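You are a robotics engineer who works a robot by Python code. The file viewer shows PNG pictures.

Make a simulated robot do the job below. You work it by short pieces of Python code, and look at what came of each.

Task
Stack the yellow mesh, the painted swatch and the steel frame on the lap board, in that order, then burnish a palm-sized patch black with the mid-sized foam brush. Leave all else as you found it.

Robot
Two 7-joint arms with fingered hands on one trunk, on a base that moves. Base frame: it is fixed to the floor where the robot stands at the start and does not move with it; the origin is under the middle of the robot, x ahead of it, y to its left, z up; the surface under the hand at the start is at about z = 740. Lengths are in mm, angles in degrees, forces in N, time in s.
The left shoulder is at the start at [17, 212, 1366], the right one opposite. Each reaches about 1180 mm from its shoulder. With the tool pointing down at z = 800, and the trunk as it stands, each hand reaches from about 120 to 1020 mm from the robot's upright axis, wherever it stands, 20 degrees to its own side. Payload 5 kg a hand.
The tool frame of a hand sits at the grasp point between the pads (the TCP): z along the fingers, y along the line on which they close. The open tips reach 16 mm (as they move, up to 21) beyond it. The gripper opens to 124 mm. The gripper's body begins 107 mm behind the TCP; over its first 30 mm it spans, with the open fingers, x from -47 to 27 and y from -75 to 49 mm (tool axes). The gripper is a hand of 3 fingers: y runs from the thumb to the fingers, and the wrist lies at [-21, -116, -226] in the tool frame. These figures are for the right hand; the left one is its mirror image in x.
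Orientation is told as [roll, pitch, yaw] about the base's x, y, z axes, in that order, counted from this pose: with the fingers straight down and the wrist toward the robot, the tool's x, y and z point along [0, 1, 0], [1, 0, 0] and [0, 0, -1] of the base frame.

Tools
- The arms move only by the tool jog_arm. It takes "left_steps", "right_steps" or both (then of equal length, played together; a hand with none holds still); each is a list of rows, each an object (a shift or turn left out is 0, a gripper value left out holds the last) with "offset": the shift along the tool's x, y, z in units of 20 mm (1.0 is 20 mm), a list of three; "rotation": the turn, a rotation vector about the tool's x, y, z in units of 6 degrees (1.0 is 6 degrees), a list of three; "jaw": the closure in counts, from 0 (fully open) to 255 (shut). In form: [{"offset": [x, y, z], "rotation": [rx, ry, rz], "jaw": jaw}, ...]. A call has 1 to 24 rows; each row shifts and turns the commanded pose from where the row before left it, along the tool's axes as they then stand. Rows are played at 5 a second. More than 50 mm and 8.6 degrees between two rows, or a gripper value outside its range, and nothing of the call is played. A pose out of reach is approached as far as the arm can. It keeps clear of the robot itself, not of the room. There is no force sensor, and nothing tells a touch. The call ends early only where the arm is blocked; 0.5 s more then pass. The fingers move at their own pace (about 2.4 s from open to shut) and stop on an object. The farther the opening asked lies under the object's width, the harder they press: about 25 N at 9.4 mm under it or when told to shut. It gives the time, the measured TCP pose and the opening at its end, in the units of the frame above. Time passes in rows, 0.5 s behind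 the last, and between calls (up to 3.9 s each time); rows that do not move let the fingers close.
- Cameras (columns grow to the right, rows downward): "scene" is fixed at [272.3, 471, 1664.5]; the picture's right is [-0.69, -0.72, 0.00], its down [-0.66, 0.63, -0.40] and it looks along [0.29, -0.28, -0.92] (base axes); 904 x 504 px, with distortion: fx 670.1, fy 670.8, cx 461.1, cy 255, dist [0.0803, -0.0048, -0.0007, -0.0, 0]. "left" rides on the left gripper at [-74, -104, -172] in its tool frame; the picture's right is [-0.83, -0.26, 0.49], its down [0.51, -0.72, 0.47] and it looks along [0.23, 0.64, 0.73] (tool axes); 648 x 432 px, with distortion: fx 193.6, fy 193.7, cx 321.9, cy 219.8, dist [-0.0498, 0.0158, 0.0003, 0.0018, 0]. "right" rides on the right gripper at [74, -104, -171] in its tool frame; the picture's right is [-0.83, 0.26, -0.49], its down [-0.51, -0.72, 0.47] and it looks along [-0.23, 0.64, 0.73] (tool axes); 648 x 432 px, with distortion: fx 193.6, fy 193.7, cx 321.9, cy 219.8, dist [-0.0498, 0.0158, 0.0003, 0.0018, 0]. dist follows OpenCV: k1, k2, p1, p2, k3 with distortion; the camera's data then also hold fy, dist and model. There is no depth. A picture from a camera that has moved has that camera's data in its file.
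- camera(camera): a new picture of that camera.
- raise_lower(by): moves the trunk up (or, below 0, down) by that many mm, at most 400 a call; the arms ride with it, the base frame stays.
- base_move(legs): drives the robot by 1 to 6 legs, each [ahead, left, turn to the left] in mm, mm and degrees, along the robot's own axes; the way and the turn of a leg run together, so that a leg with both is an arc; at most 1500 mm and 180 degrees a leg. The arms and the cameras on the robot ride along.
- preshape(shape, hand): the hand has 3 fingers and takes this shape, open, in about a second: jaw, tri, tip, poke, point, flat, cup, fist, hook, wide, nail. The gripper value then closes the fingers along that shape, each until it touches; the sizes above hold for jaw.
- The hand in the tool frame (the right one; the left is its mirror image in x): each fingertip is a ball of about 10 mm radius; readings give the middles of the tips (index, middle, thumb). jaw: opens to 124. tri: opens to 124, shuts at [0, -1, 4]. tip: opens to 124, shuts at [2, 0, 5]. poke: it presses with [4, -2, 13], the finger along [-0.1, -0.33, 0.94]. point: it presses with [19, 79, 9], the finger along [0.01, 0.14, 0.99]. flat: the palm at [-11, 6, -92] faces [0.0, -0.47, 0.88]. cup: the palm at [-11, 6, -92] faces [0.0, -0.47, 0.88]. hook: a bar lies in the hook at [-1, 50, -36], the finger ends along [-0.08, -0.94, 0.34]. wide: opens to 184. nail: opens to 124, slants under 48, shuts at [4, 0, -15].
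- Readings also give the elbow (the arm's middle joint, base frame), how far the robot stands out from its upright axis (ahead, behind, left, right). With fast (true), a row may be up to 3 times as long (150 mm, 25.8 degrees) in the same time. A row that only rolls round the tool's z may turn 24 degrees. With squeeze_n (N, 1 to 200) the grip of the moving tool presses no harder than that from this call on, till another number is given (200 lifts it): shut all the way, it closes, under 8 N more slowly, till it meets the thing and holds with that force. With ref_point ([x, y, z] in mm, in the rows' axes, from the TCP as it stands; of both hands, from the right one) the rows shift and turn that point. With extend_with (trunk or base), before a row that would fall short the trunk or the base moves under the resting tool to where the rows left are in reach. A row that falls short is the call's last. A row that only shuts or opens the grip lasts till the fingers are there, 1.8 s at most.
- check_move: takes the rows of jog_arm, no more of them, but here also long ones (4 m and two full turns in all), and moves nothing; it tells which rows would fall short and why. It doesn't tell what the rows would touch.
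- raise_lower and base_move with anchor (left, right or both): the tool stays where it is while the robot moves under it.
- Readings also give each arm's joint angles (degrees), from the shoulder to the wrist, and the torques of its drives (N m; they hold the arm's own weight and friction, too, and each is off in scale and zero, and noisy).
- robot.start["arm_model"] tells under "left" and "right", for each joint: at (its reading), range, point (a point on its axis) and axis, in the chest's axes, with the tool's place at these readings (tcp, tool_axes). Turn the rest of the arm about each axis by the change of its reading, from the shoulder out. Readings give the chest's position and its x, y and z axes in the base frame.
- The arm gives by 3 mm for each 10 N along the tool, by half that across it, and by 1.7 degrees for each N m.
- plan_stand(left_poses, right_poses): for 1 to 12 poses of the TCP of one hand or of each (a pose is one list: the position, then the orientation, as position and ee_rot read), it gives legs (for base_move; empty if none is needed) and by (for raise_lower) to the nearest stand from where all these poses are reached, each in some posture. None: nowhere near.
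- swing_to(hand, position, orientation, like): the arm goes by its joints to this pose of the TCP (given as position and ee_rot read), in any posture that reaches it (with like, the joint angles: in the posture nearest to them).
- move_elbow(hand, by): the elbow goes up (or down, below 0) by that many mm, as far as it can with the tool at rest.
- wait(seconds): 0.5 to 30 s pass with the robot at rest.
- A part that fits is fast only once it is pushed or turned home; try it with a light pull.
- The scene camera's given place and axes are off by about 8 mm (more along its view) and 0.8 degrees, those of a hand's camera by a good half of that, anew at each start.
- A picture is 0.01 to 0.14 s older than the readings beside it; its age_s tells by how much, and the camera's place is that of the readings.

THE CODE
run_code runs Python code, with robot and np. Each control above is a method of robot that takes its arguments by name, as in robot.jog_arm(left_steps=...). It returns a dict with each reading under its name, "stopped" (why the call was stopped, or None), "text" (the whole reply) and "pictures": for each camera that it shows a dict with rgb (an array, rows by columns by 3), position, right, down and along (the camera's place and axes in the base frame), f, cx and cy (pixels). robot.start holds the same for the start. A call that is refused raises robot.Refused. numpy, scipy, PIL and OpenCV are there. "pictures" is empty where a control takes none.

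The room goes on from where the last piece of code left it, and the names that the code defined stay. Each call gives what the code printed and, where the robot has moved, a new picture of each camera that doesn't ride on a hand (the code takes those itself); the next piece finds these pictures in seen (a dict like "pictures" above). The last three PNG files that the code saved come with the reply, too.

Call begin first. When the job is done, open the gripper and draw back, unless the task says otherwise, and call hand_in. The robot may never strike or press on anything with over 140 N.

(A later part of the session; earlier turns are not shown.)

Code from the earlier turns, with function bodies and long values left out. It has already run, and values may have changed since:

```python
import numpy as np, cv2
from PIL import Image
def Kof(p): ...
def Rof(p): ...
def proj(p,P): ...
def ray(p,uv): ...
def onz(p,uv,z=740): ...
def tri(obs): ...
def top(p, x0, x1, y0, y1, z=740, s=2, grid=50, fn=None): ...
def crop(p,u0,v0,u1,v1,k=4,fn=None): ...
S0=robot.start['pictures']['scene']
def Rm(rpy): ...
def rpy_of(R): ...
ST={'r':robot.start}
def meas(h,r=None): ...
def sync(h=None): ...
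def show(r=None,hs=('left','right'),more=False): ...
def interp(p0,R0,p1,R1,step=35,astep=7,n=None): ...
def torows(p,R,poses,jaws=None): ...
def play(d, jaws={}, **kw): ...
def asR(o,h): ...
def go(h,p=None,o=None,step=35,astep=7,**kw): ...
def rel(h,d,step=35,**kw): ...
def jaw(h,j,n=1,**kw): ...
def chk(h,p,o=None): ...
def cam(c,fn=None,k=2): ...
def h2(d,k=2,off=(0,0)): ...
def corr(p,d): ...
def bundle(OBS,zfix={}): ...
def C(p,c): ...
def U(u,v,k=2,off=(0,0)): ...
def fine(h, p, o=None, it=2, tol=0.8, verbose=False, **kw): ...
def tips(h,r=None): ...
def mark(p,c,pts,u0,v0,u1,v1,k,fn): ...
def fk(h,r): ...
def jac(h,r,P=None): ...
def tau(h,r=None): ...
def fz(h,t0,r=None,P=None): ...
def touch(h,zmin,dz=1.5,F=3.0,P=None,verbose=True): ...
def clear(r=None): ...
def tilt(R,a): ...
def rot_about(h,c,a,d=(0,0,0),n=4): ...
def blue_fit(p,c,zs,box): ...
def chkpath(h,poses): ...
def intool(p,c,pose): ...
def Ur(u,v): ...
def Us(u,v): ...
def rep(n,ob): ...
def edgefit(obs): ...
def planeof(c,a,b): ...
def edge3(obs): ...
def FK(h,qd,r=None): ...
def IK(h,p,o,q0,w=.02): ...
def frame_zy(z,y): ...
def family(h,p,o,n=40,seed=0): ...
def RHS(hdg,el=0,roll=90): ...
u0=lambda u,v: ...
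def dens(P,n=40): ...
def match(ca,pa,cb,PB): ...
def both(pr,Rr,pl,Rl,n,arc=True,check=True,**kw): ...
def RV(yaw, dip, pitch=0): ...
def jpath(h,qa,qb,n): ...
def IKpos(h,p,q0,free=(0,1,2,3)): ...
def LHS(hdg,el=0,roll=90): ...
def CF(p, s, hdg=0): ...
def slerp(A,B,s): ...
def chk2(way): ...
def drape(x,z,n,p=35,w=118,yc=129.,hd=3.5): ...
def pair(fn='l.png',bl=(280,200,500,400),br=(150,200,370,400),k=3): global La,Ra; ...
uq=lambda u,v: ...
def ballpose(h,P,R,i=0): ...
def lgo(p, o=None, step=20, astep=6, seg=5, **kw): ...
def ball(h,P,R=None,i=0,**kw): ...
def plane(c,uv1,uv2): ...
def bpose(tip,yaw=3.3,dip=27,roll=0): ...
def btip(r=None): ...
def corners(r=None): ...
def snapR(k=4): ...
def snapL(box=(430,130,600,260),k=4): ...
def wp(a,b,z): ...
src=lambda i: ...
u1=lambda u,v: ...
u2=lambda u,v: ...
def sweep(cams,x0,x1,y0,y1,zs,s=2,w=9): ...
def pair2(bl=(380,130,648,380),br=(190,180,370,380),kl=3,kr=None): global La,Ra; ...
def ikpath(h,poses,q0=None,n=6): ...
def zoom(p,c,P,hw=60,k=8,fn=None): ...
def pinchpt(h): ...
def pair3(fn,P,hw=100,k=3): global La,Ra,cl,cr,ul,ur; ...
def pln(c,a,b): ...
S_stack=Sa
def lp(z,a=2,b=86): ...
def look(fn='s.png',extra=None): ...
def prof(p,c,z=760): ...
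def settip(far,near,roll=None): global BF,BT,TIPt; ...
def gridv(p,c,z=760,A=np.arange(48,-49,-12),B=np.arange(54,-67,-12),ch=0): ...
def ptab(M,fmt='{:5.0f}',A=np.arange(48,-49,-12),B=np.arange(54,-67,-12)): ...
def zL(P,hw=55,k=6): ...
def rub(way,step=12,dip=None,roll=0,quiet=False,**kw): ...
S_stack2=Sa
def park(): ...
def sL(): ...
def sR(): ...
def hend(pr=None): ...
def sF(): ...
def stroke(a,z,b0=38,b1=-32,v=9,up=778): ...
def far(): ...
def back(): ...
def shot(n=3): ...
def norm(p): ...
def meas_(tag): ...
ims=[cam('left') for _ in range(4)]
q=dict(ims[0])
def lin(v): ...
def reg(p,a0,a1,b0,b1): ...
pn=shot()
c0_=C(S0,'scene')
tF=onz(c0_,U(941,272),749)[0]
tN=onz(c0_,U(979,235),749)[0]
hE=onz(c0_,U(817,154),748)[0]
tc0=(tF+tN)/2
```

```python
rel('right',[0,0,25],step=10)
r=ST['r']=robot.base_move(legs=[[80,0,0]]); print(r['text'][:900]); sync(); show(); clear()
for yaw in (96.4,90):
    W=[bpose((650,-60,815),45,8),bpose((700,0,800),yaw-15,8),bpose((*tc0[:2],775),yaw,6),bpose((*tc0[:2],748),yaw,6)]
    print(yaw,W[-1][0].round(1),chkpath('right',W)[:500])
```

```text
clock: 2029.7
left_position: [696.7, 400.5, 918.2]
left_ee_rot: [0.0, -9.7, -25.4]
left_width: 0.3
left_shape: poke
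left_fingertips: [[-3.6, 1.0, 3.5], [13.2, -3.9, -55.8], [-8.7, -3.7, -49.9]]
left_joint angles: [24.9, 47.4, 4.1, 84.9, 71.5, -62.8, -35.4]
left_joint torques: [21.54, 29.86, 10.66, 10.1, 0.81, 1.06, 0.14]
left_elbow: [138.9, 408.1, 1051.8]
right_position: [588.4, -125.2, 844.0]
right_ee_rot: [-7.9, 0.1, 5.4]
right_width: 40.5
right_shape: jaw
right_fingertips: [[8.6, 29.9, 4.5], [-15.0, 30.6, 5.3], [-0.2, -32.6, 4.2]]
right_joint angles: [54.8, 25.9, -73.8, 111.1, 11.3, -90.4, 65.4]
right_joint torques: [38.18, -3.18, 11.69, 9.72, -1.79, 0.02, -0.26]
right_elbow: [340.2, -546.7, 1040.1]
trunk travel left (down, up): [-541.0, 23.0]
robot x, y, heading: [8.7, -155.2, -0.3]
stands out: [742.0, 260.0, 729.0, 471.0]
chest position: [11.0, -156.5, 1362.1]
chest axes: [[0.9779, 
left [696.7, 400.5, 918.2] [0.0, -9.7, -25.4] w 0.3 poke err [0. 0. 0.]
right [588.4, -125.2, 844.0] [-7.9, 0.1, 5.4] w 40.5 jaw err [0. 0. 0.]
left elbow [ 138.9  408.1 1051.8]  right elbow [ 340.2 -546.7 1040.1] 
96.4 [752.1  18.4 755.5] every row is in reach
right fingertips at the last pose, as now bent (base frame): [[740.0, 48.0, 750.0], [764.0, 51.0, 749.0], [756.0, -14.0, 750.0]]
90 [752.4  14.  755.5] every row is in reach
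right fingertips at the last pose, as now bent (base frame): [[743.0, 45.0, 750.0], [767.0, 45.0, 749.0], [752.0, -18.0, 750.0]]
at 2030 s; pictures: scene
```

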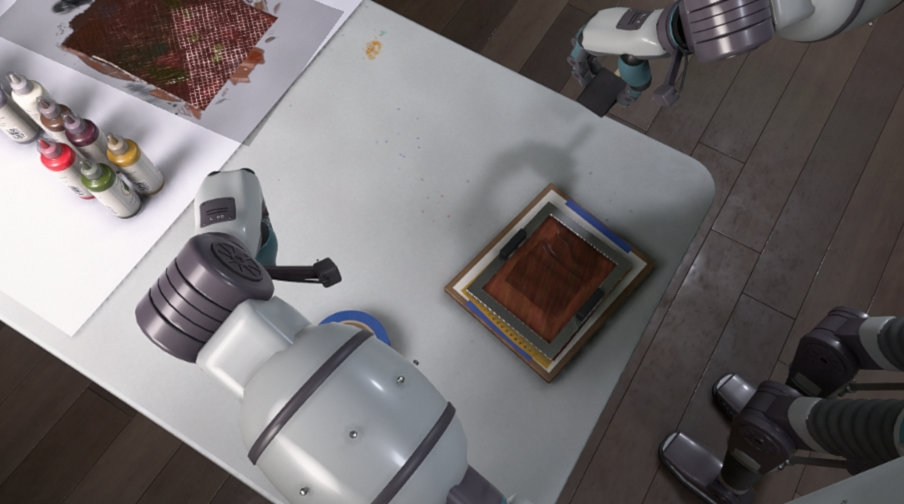

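```python
W=[bpose((630,-20,825),20,8),bpose((660,0,810),50,8),bpose((700,10,795),81,8),bpose((*tc0[:2],773),96.4,6)]
t=chkpath('right',W); print(t[:100])
if t.startswith('every'):
    for p_,R_ in W:
        r=go('right',p_,R_,step=16,astep=5); print(r['right_width'],r['right_elbow'])
        if r['stopped']: break
    ST['r']=robot.wait(seconds=.5); show(more=True); print(btip().round(1))
    La=cam('left'); f1=zoom(La,'left',meas('right')[0]+[20,0,0],hw=70,k=7,fn='l.png'); Ra=cam('right','r.png')
```

```text
every row is in reach
right fingertips at the last pose, as now bent (base frame): [[740.0, 48.0, 77
40.5 [366.6, -520.7, 1049.3]
40.5 [404.3, -505.8, 1094.1]
40.5 [444.8, -437.1, 1124.4]
40.8 [448.4, -350.2, 1119.6]
left [697.7, 401.2, 917.5] [-0.2, -9.6, -25.2] w 0.3 poke err [ 1.   0.7 -0.7]
   q [24.8, 47.4, 4.1, 84.9, 71.5, -62.8, -35.4] tau [21.38, 29.45, 10.76, 10.3, 0.87, 0.92, 0.06] elb [137.4, 408.4, 1052.2] tips [[-3.6, 1.0, 3.5], [13.2, -3.9, -55.8], [-8.7, -3.7, -49.9]]
right [752.9, 21.1, 779.7] [0.6, -1.2, 96.3] w 40.8 jaw err [ 0.8  2.7 -0.8]
   q [71.4, 2.4, -75.2, 43.9, 95.9, -58.9, -69.5] tau [55.21, -9.43, 10.74, 7.78, 1.63, 0.15, -0.37] elb [448.0, -353.6, 1117.8] tips [[7.8, 29.8, 4.7], [-15.4, 29.9, 5.0], [-0.2, -32.6, 4.2]]
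[713.1  15.7 772.4]
left (390, 67) 7
at 2037 s; pictures: scene, l.png, r.png
```

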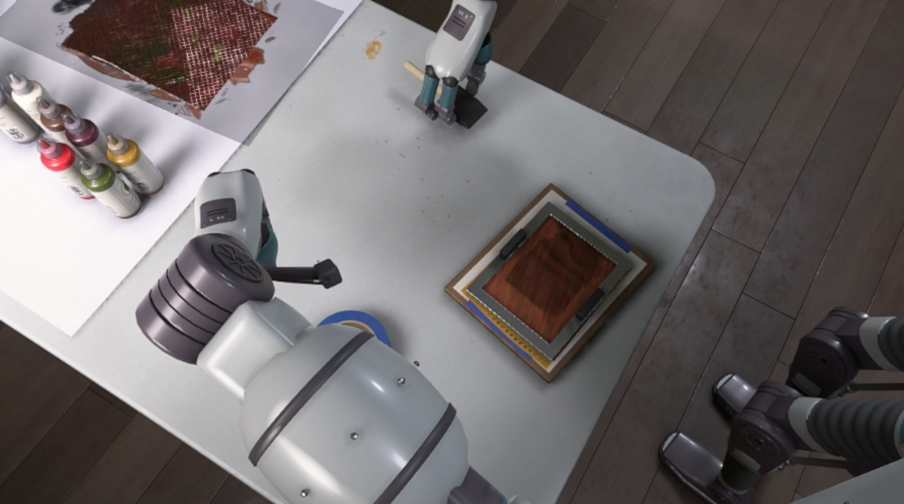

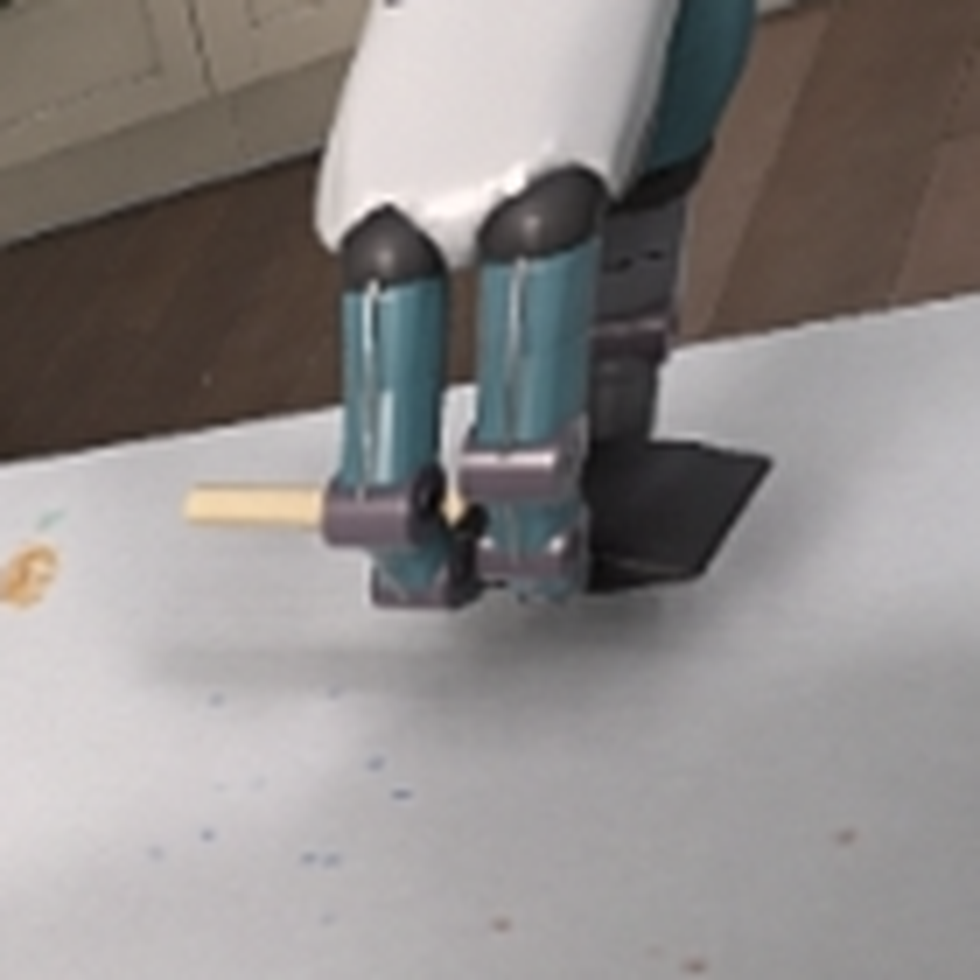

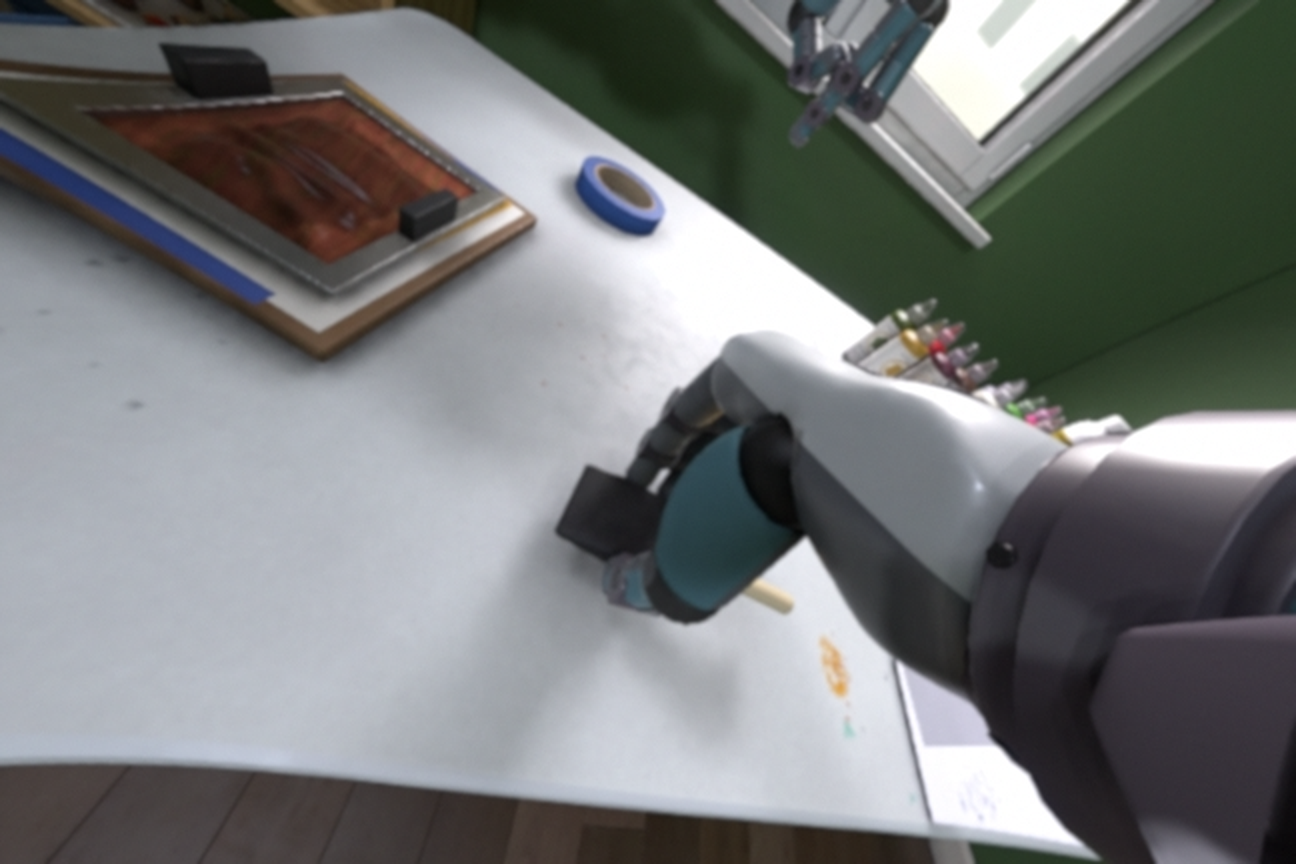

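```python
rel('right',[-0.8,-2.5,-15],step=4)
touch('right',754,dz=1.2,F=3.0); show(hs=('right',)); print(tips('right').round(1))
rel('right',[0,0,0.8],step=2)
r=jaw('right',125,3); print(r['right_width'])
i0=zL(np.array([780,20,750.]),hw=70,k=5)
r=jaw('right',105,2); rel('right',[0,0,60],step=8)
i1=zL(np.array([780,20,750.]),hw=70,k=5)
Image.fromarray(np.hstack([i0,i1])).save('l.png'); show()
```

```text
z 761.9 [752.3, 16.8, 760.2] F -0.2
 z 760.7 [752.3, 16.9, 759.9] F 1.6
 z 759.5 [752.1, 15.6, 759.6] F 3.0
 z 758.3 [752.1, 15.7, 759.4] F 4.1
right [752.1, 15.7, 759.4] [0.6, -1.3, 96.3] w 40.9 jaw err [ 0.8 -0.2  1.1]
[[741.   44.6 755.5]
 [764.1  47.2 754.9]
 [756.6 -16.4 754.6]]
62.0
left [697.5, 400.8, 917.6] [-0.2, -9.6, -25.2] w 0.3 poke err [ 0.8  0.3 -0.6]
right [751.5, 15.2, 815.9] [0.4, -1.0, 96.8] w 71.7 jaw err [ 0.2 -0.7 -3.2]
at 2045 s; pictures: scene, l.png
```

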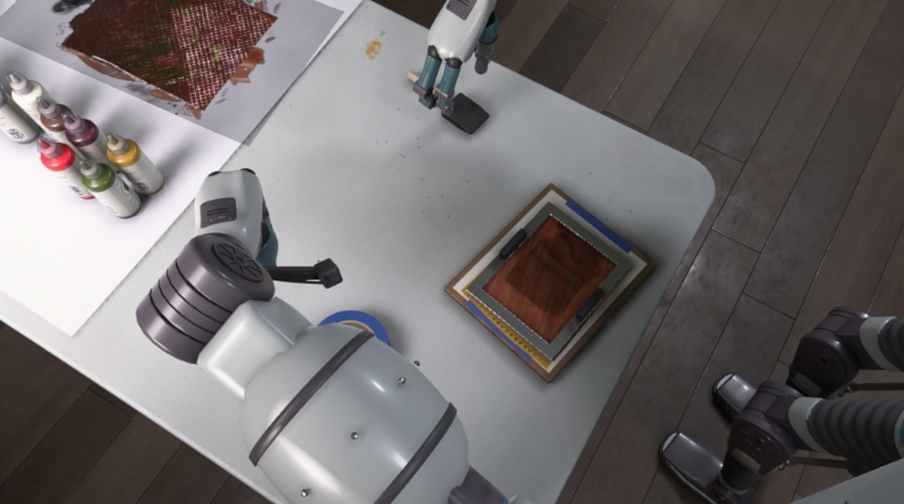

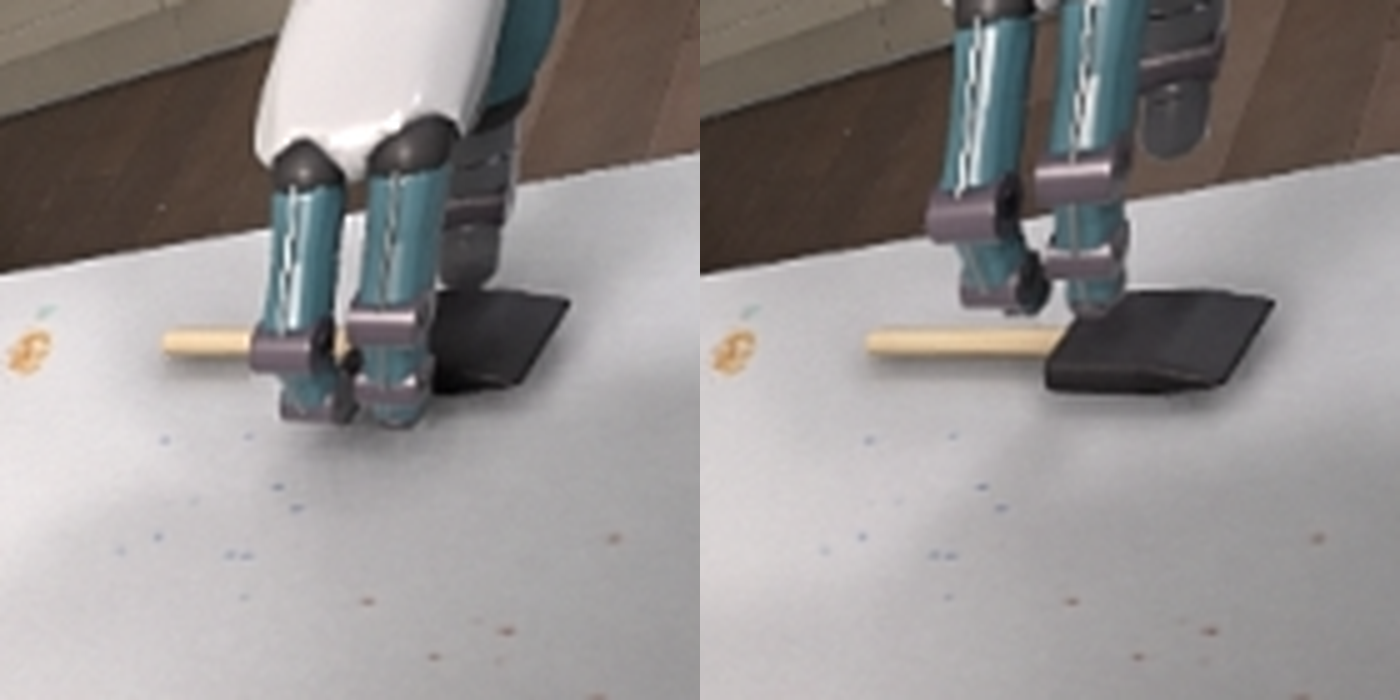

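```python
W=[((700,-60,900),[0,0,60]),((560,-280,950),[0,0,10])]
t=chkpath('right',W); print(t[:100])
if t.startswith('every'):
    for p_,o_ in W: go('right',p_,o_,step=22,astep=6)
    jaw('right',0,2)
ST['r']=robot.preshape(shape='jaw',hand='left'); ST['r']=robot.wait(seconds=1); sync('left'); jaw('left',0,2)
lgo((560,300,900),[0,-5,-10],step=20,astep=5,seg=4); clear()
lgo((500,210,850),[0,8,0],step=16,astep=5,seg=4); clear(); show()
La=cam('left','l.png'); f1=zoom(La,'left',wp(0,0,760),hw=100,k=5,fn='t.png')
```

```text
every row is in reach
right fingertips at the last pose, as now bent (base frame): [[603.0, -264.0, 
elbow lowered [69.9, 412.0, 1037.2] [151.5, 236.8, 931.6]
left elbow [ 79.7 179.8 896.2]  right elbow [ 285.1 -732.1 1174.1] 
left elbow [ 26.4 163.6 890.5]  right elbow [ 288.4 -730.6 1174.6] 
left [499.6, 210.2, 850.6] [-0.1, 8.0, 0.1] w 117.7 jaw err [-0.4  0.2  0.6]
right [560.6, -278.4, 950.8] [-0.2, -0.1, 9.9] w 117.6 jaw err [0.6 1.6 0.8]
left (318, 181) 5
at 2068 s; pictures: scene, l.png, t.png
```

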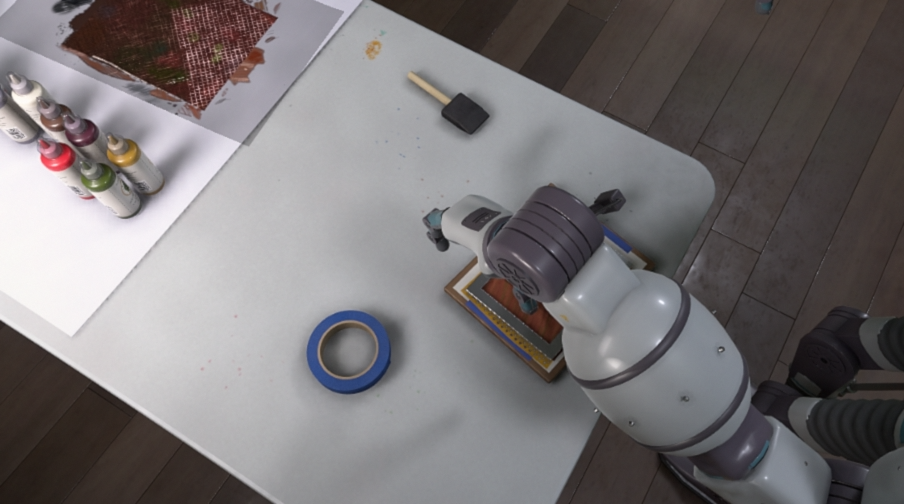

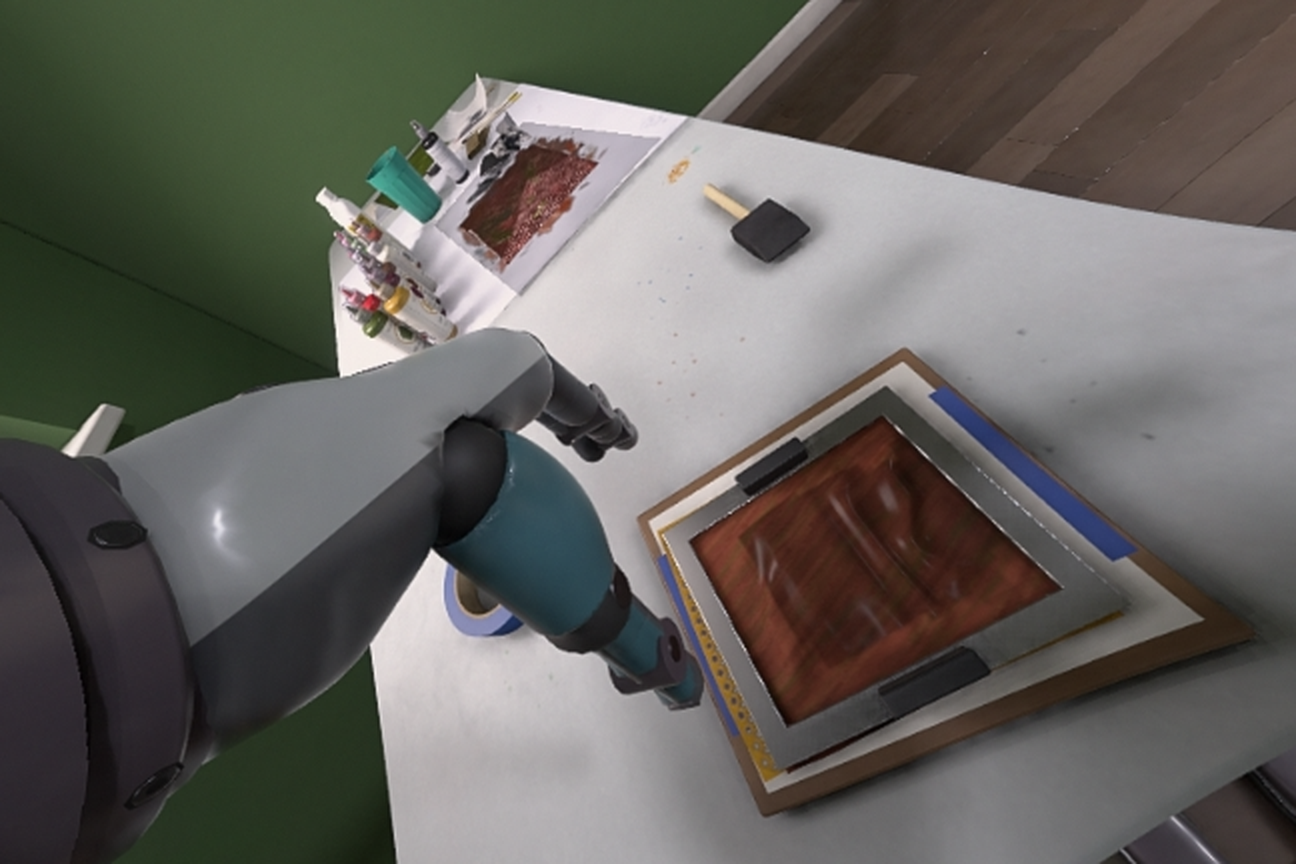

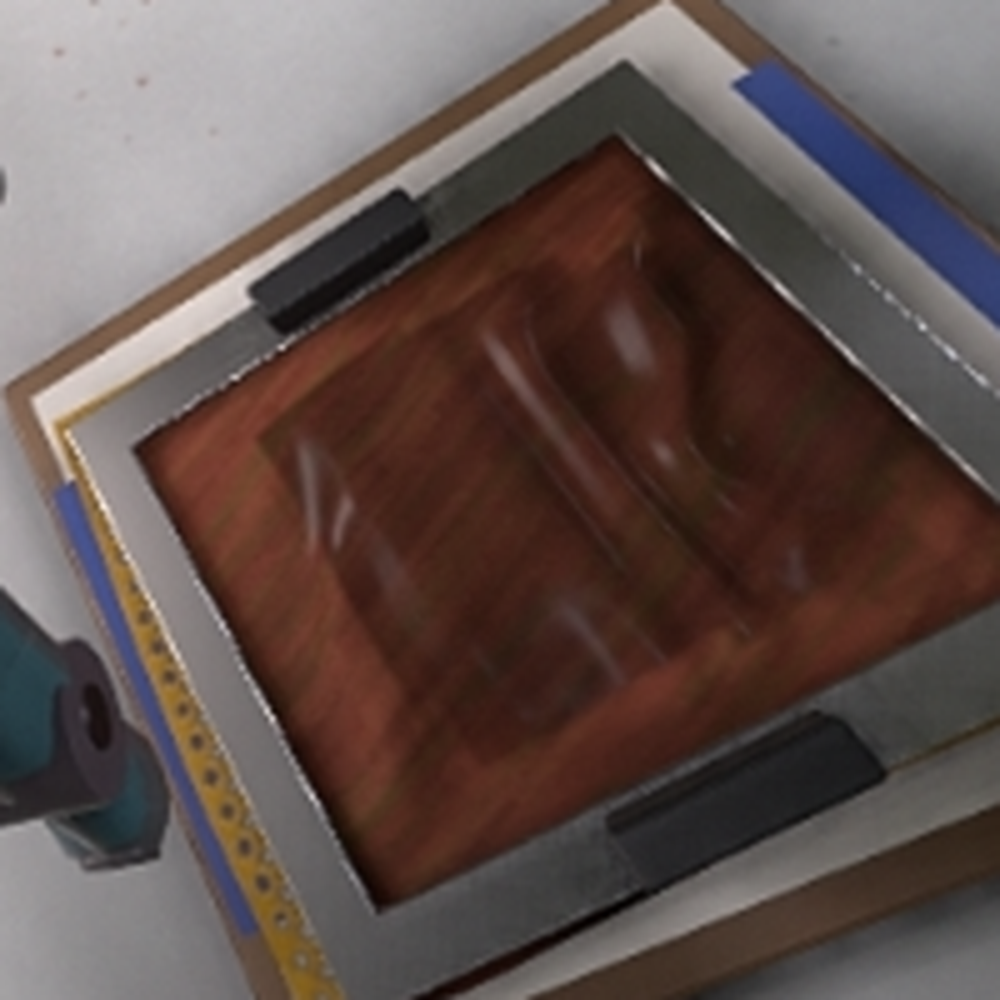

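```python
lgo((520,300,930),[0,0,0],step=18,astep=5,seg=4); lgo((540,400,980),[0,0,0],step=18,astep=5,seg=4); clear()
r=ST['r']=robot.base_move(legs=[[-90,0,0]]); sync(); clear(); show()
ST['r']=robot.wait(seconds=3)
pn=shot(); pu=dict(pn); pu['rgb']=pn['rgb'].astype(np.uint8)
im=top(C(pu,'scene'),340,570,0,260,z=761,s=4,grid=20,fn='s.png')
A_=np.arange(-57,57.1,1.); B_=np.arange(-74,74.1,1.)
P=np.array([wp(a,b,761) for a in A_ for b in B_]); u=proj(C(pu,'scene'),P).astype(np.float32).reshape(len(A_),len(B_),2)
V=cv2.remap(cv2.GaussianBlur(pn['rgb'],(0,0),1.0),u[...,0],u[...,1],cv2.INTER_LINEAR)[...,0]
fresh=np.median(V[20:-20,-22:-6]); M=V<0.76*fresh
print('fresh',fresh,'dark area cm2',M.sum()/100,'median dark',np.median(V[M]),'across',M[:,60:100].sum(0).mean(),'along',M[35:80].sum(1).mean())
Image.fromarray(np.vstack([S0['rgb'],pu['rgb']])).resize((1356,1512),Image.LANCZOS).save('t.png')
```

```text
left elbow [ 95.  283.  940.6]  right elbow [ 285.3 -733.9 1178.9] 
left elbow [  4.8 283.1 939.7]  right elbow [ 194.1 -731.8 1176.4] 
left [448.4, 400.7, 979.2] [-0.1, -0.1, 0.0] w 117.7 jaw err [0. 0. 0.]
right [468.2, -278.6, 950.0] [-0.2, 0.0, 9.9] w 117.6 jaw err [0. 0. 0.]
fresh 104.903244 dark area cm2 113.88 median dark 67.47424 across 98.25 along 117.77777777777777
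at 2081 s; pictures: scene, s.png, t.png
```

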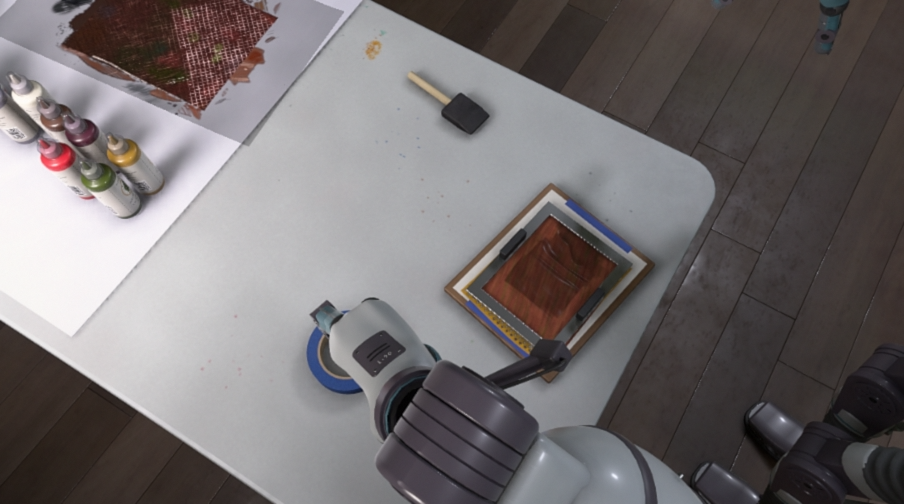

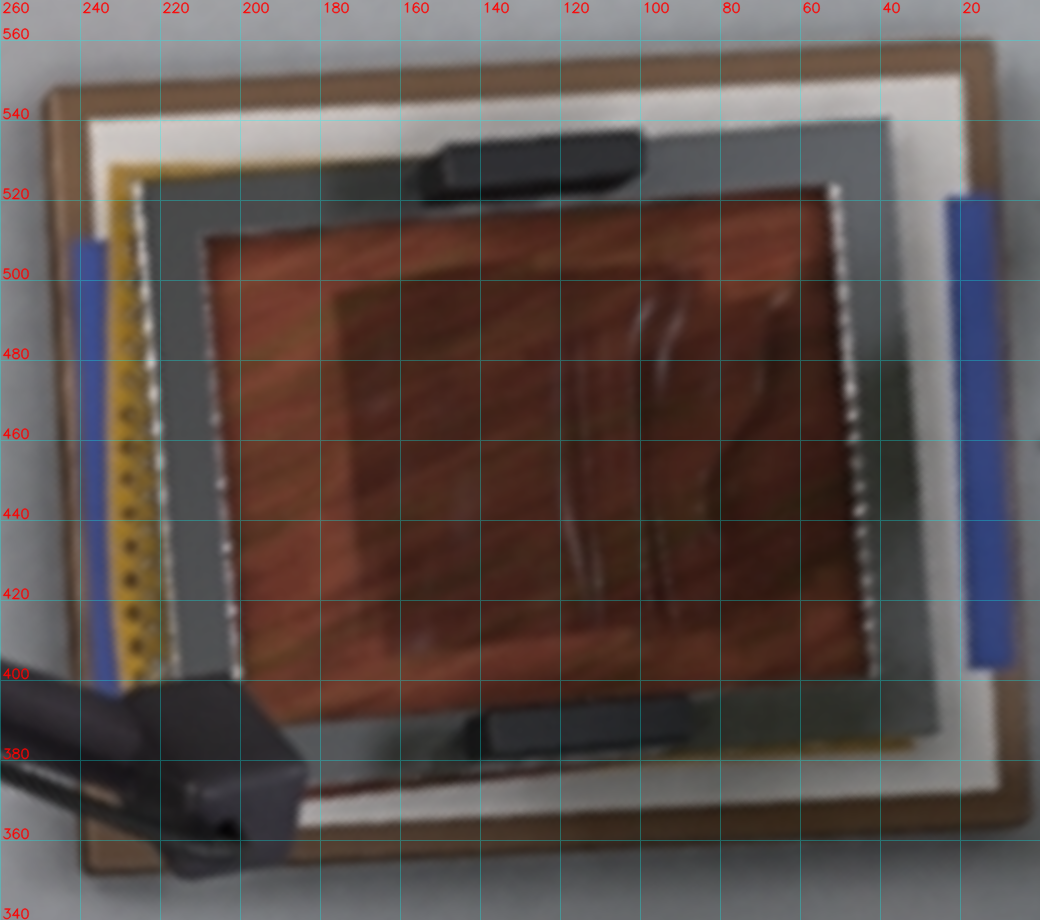

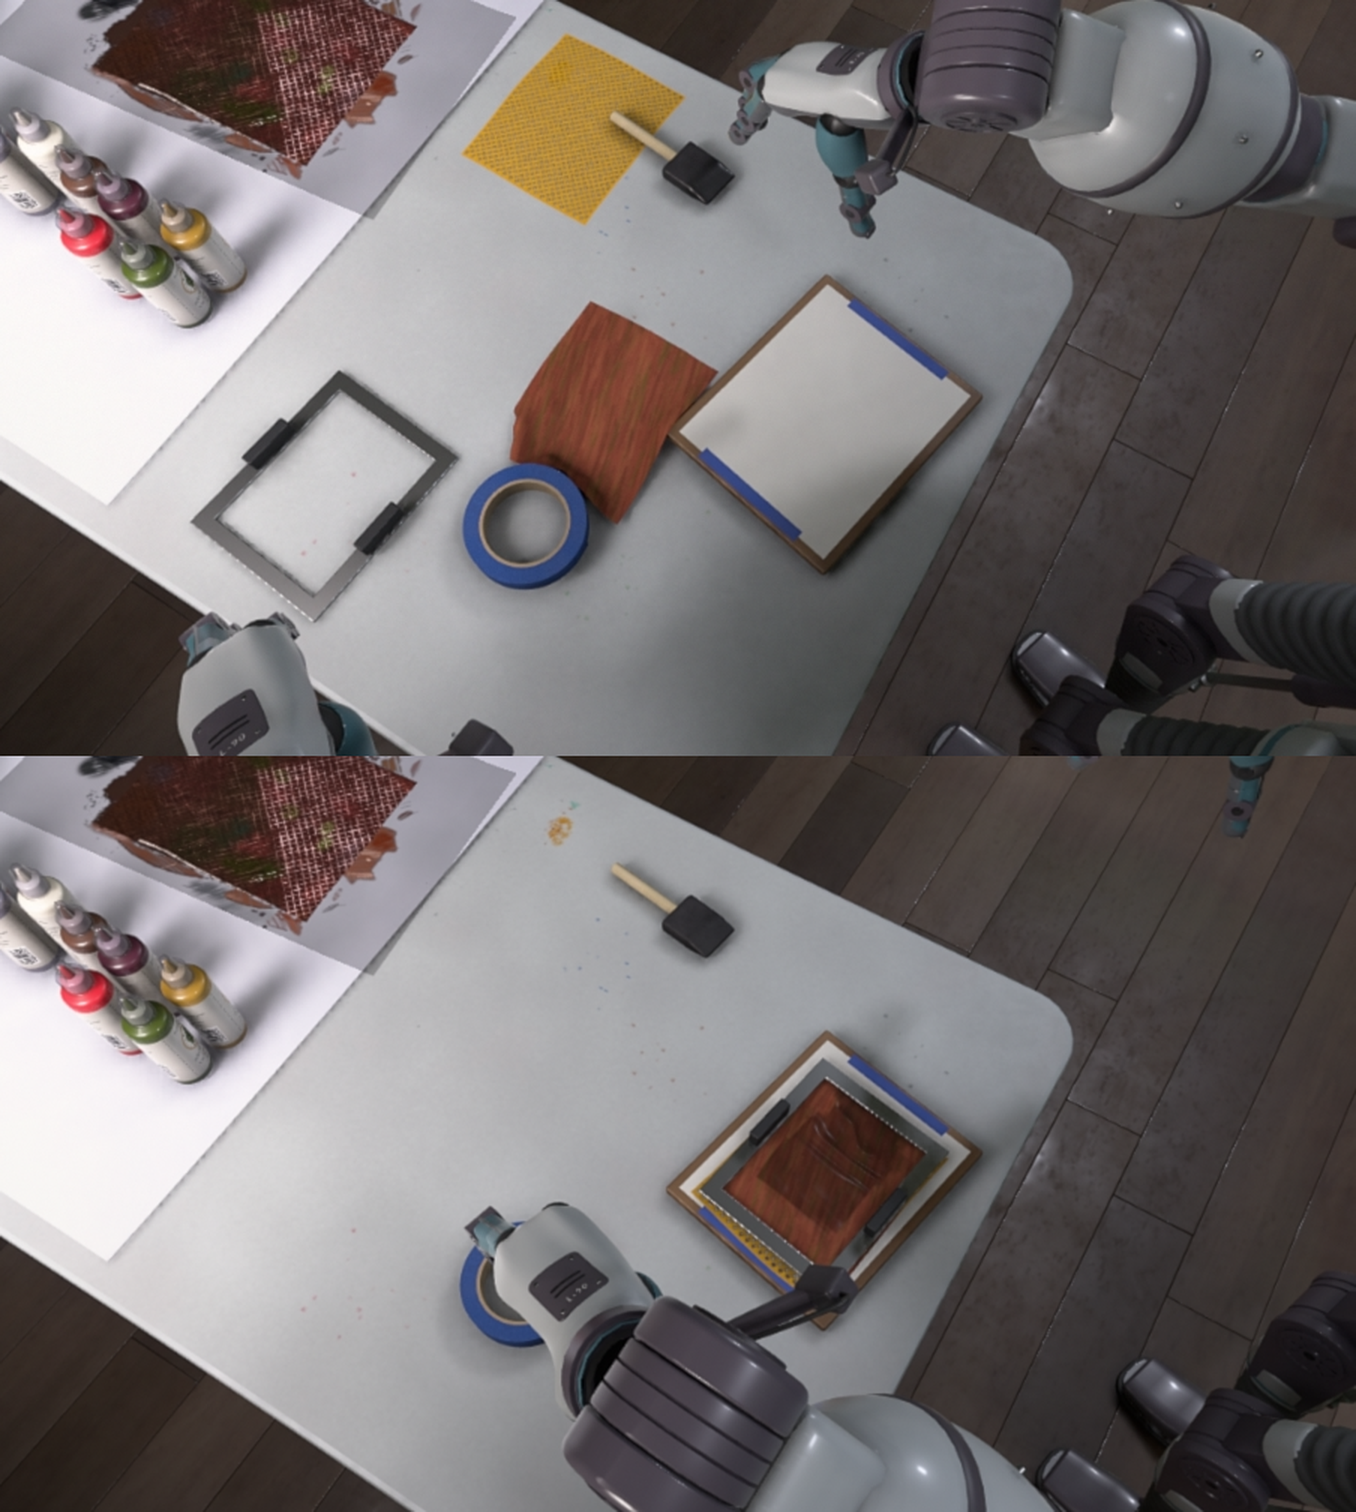

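Request:
hand_in()

```text
Handed in.
```

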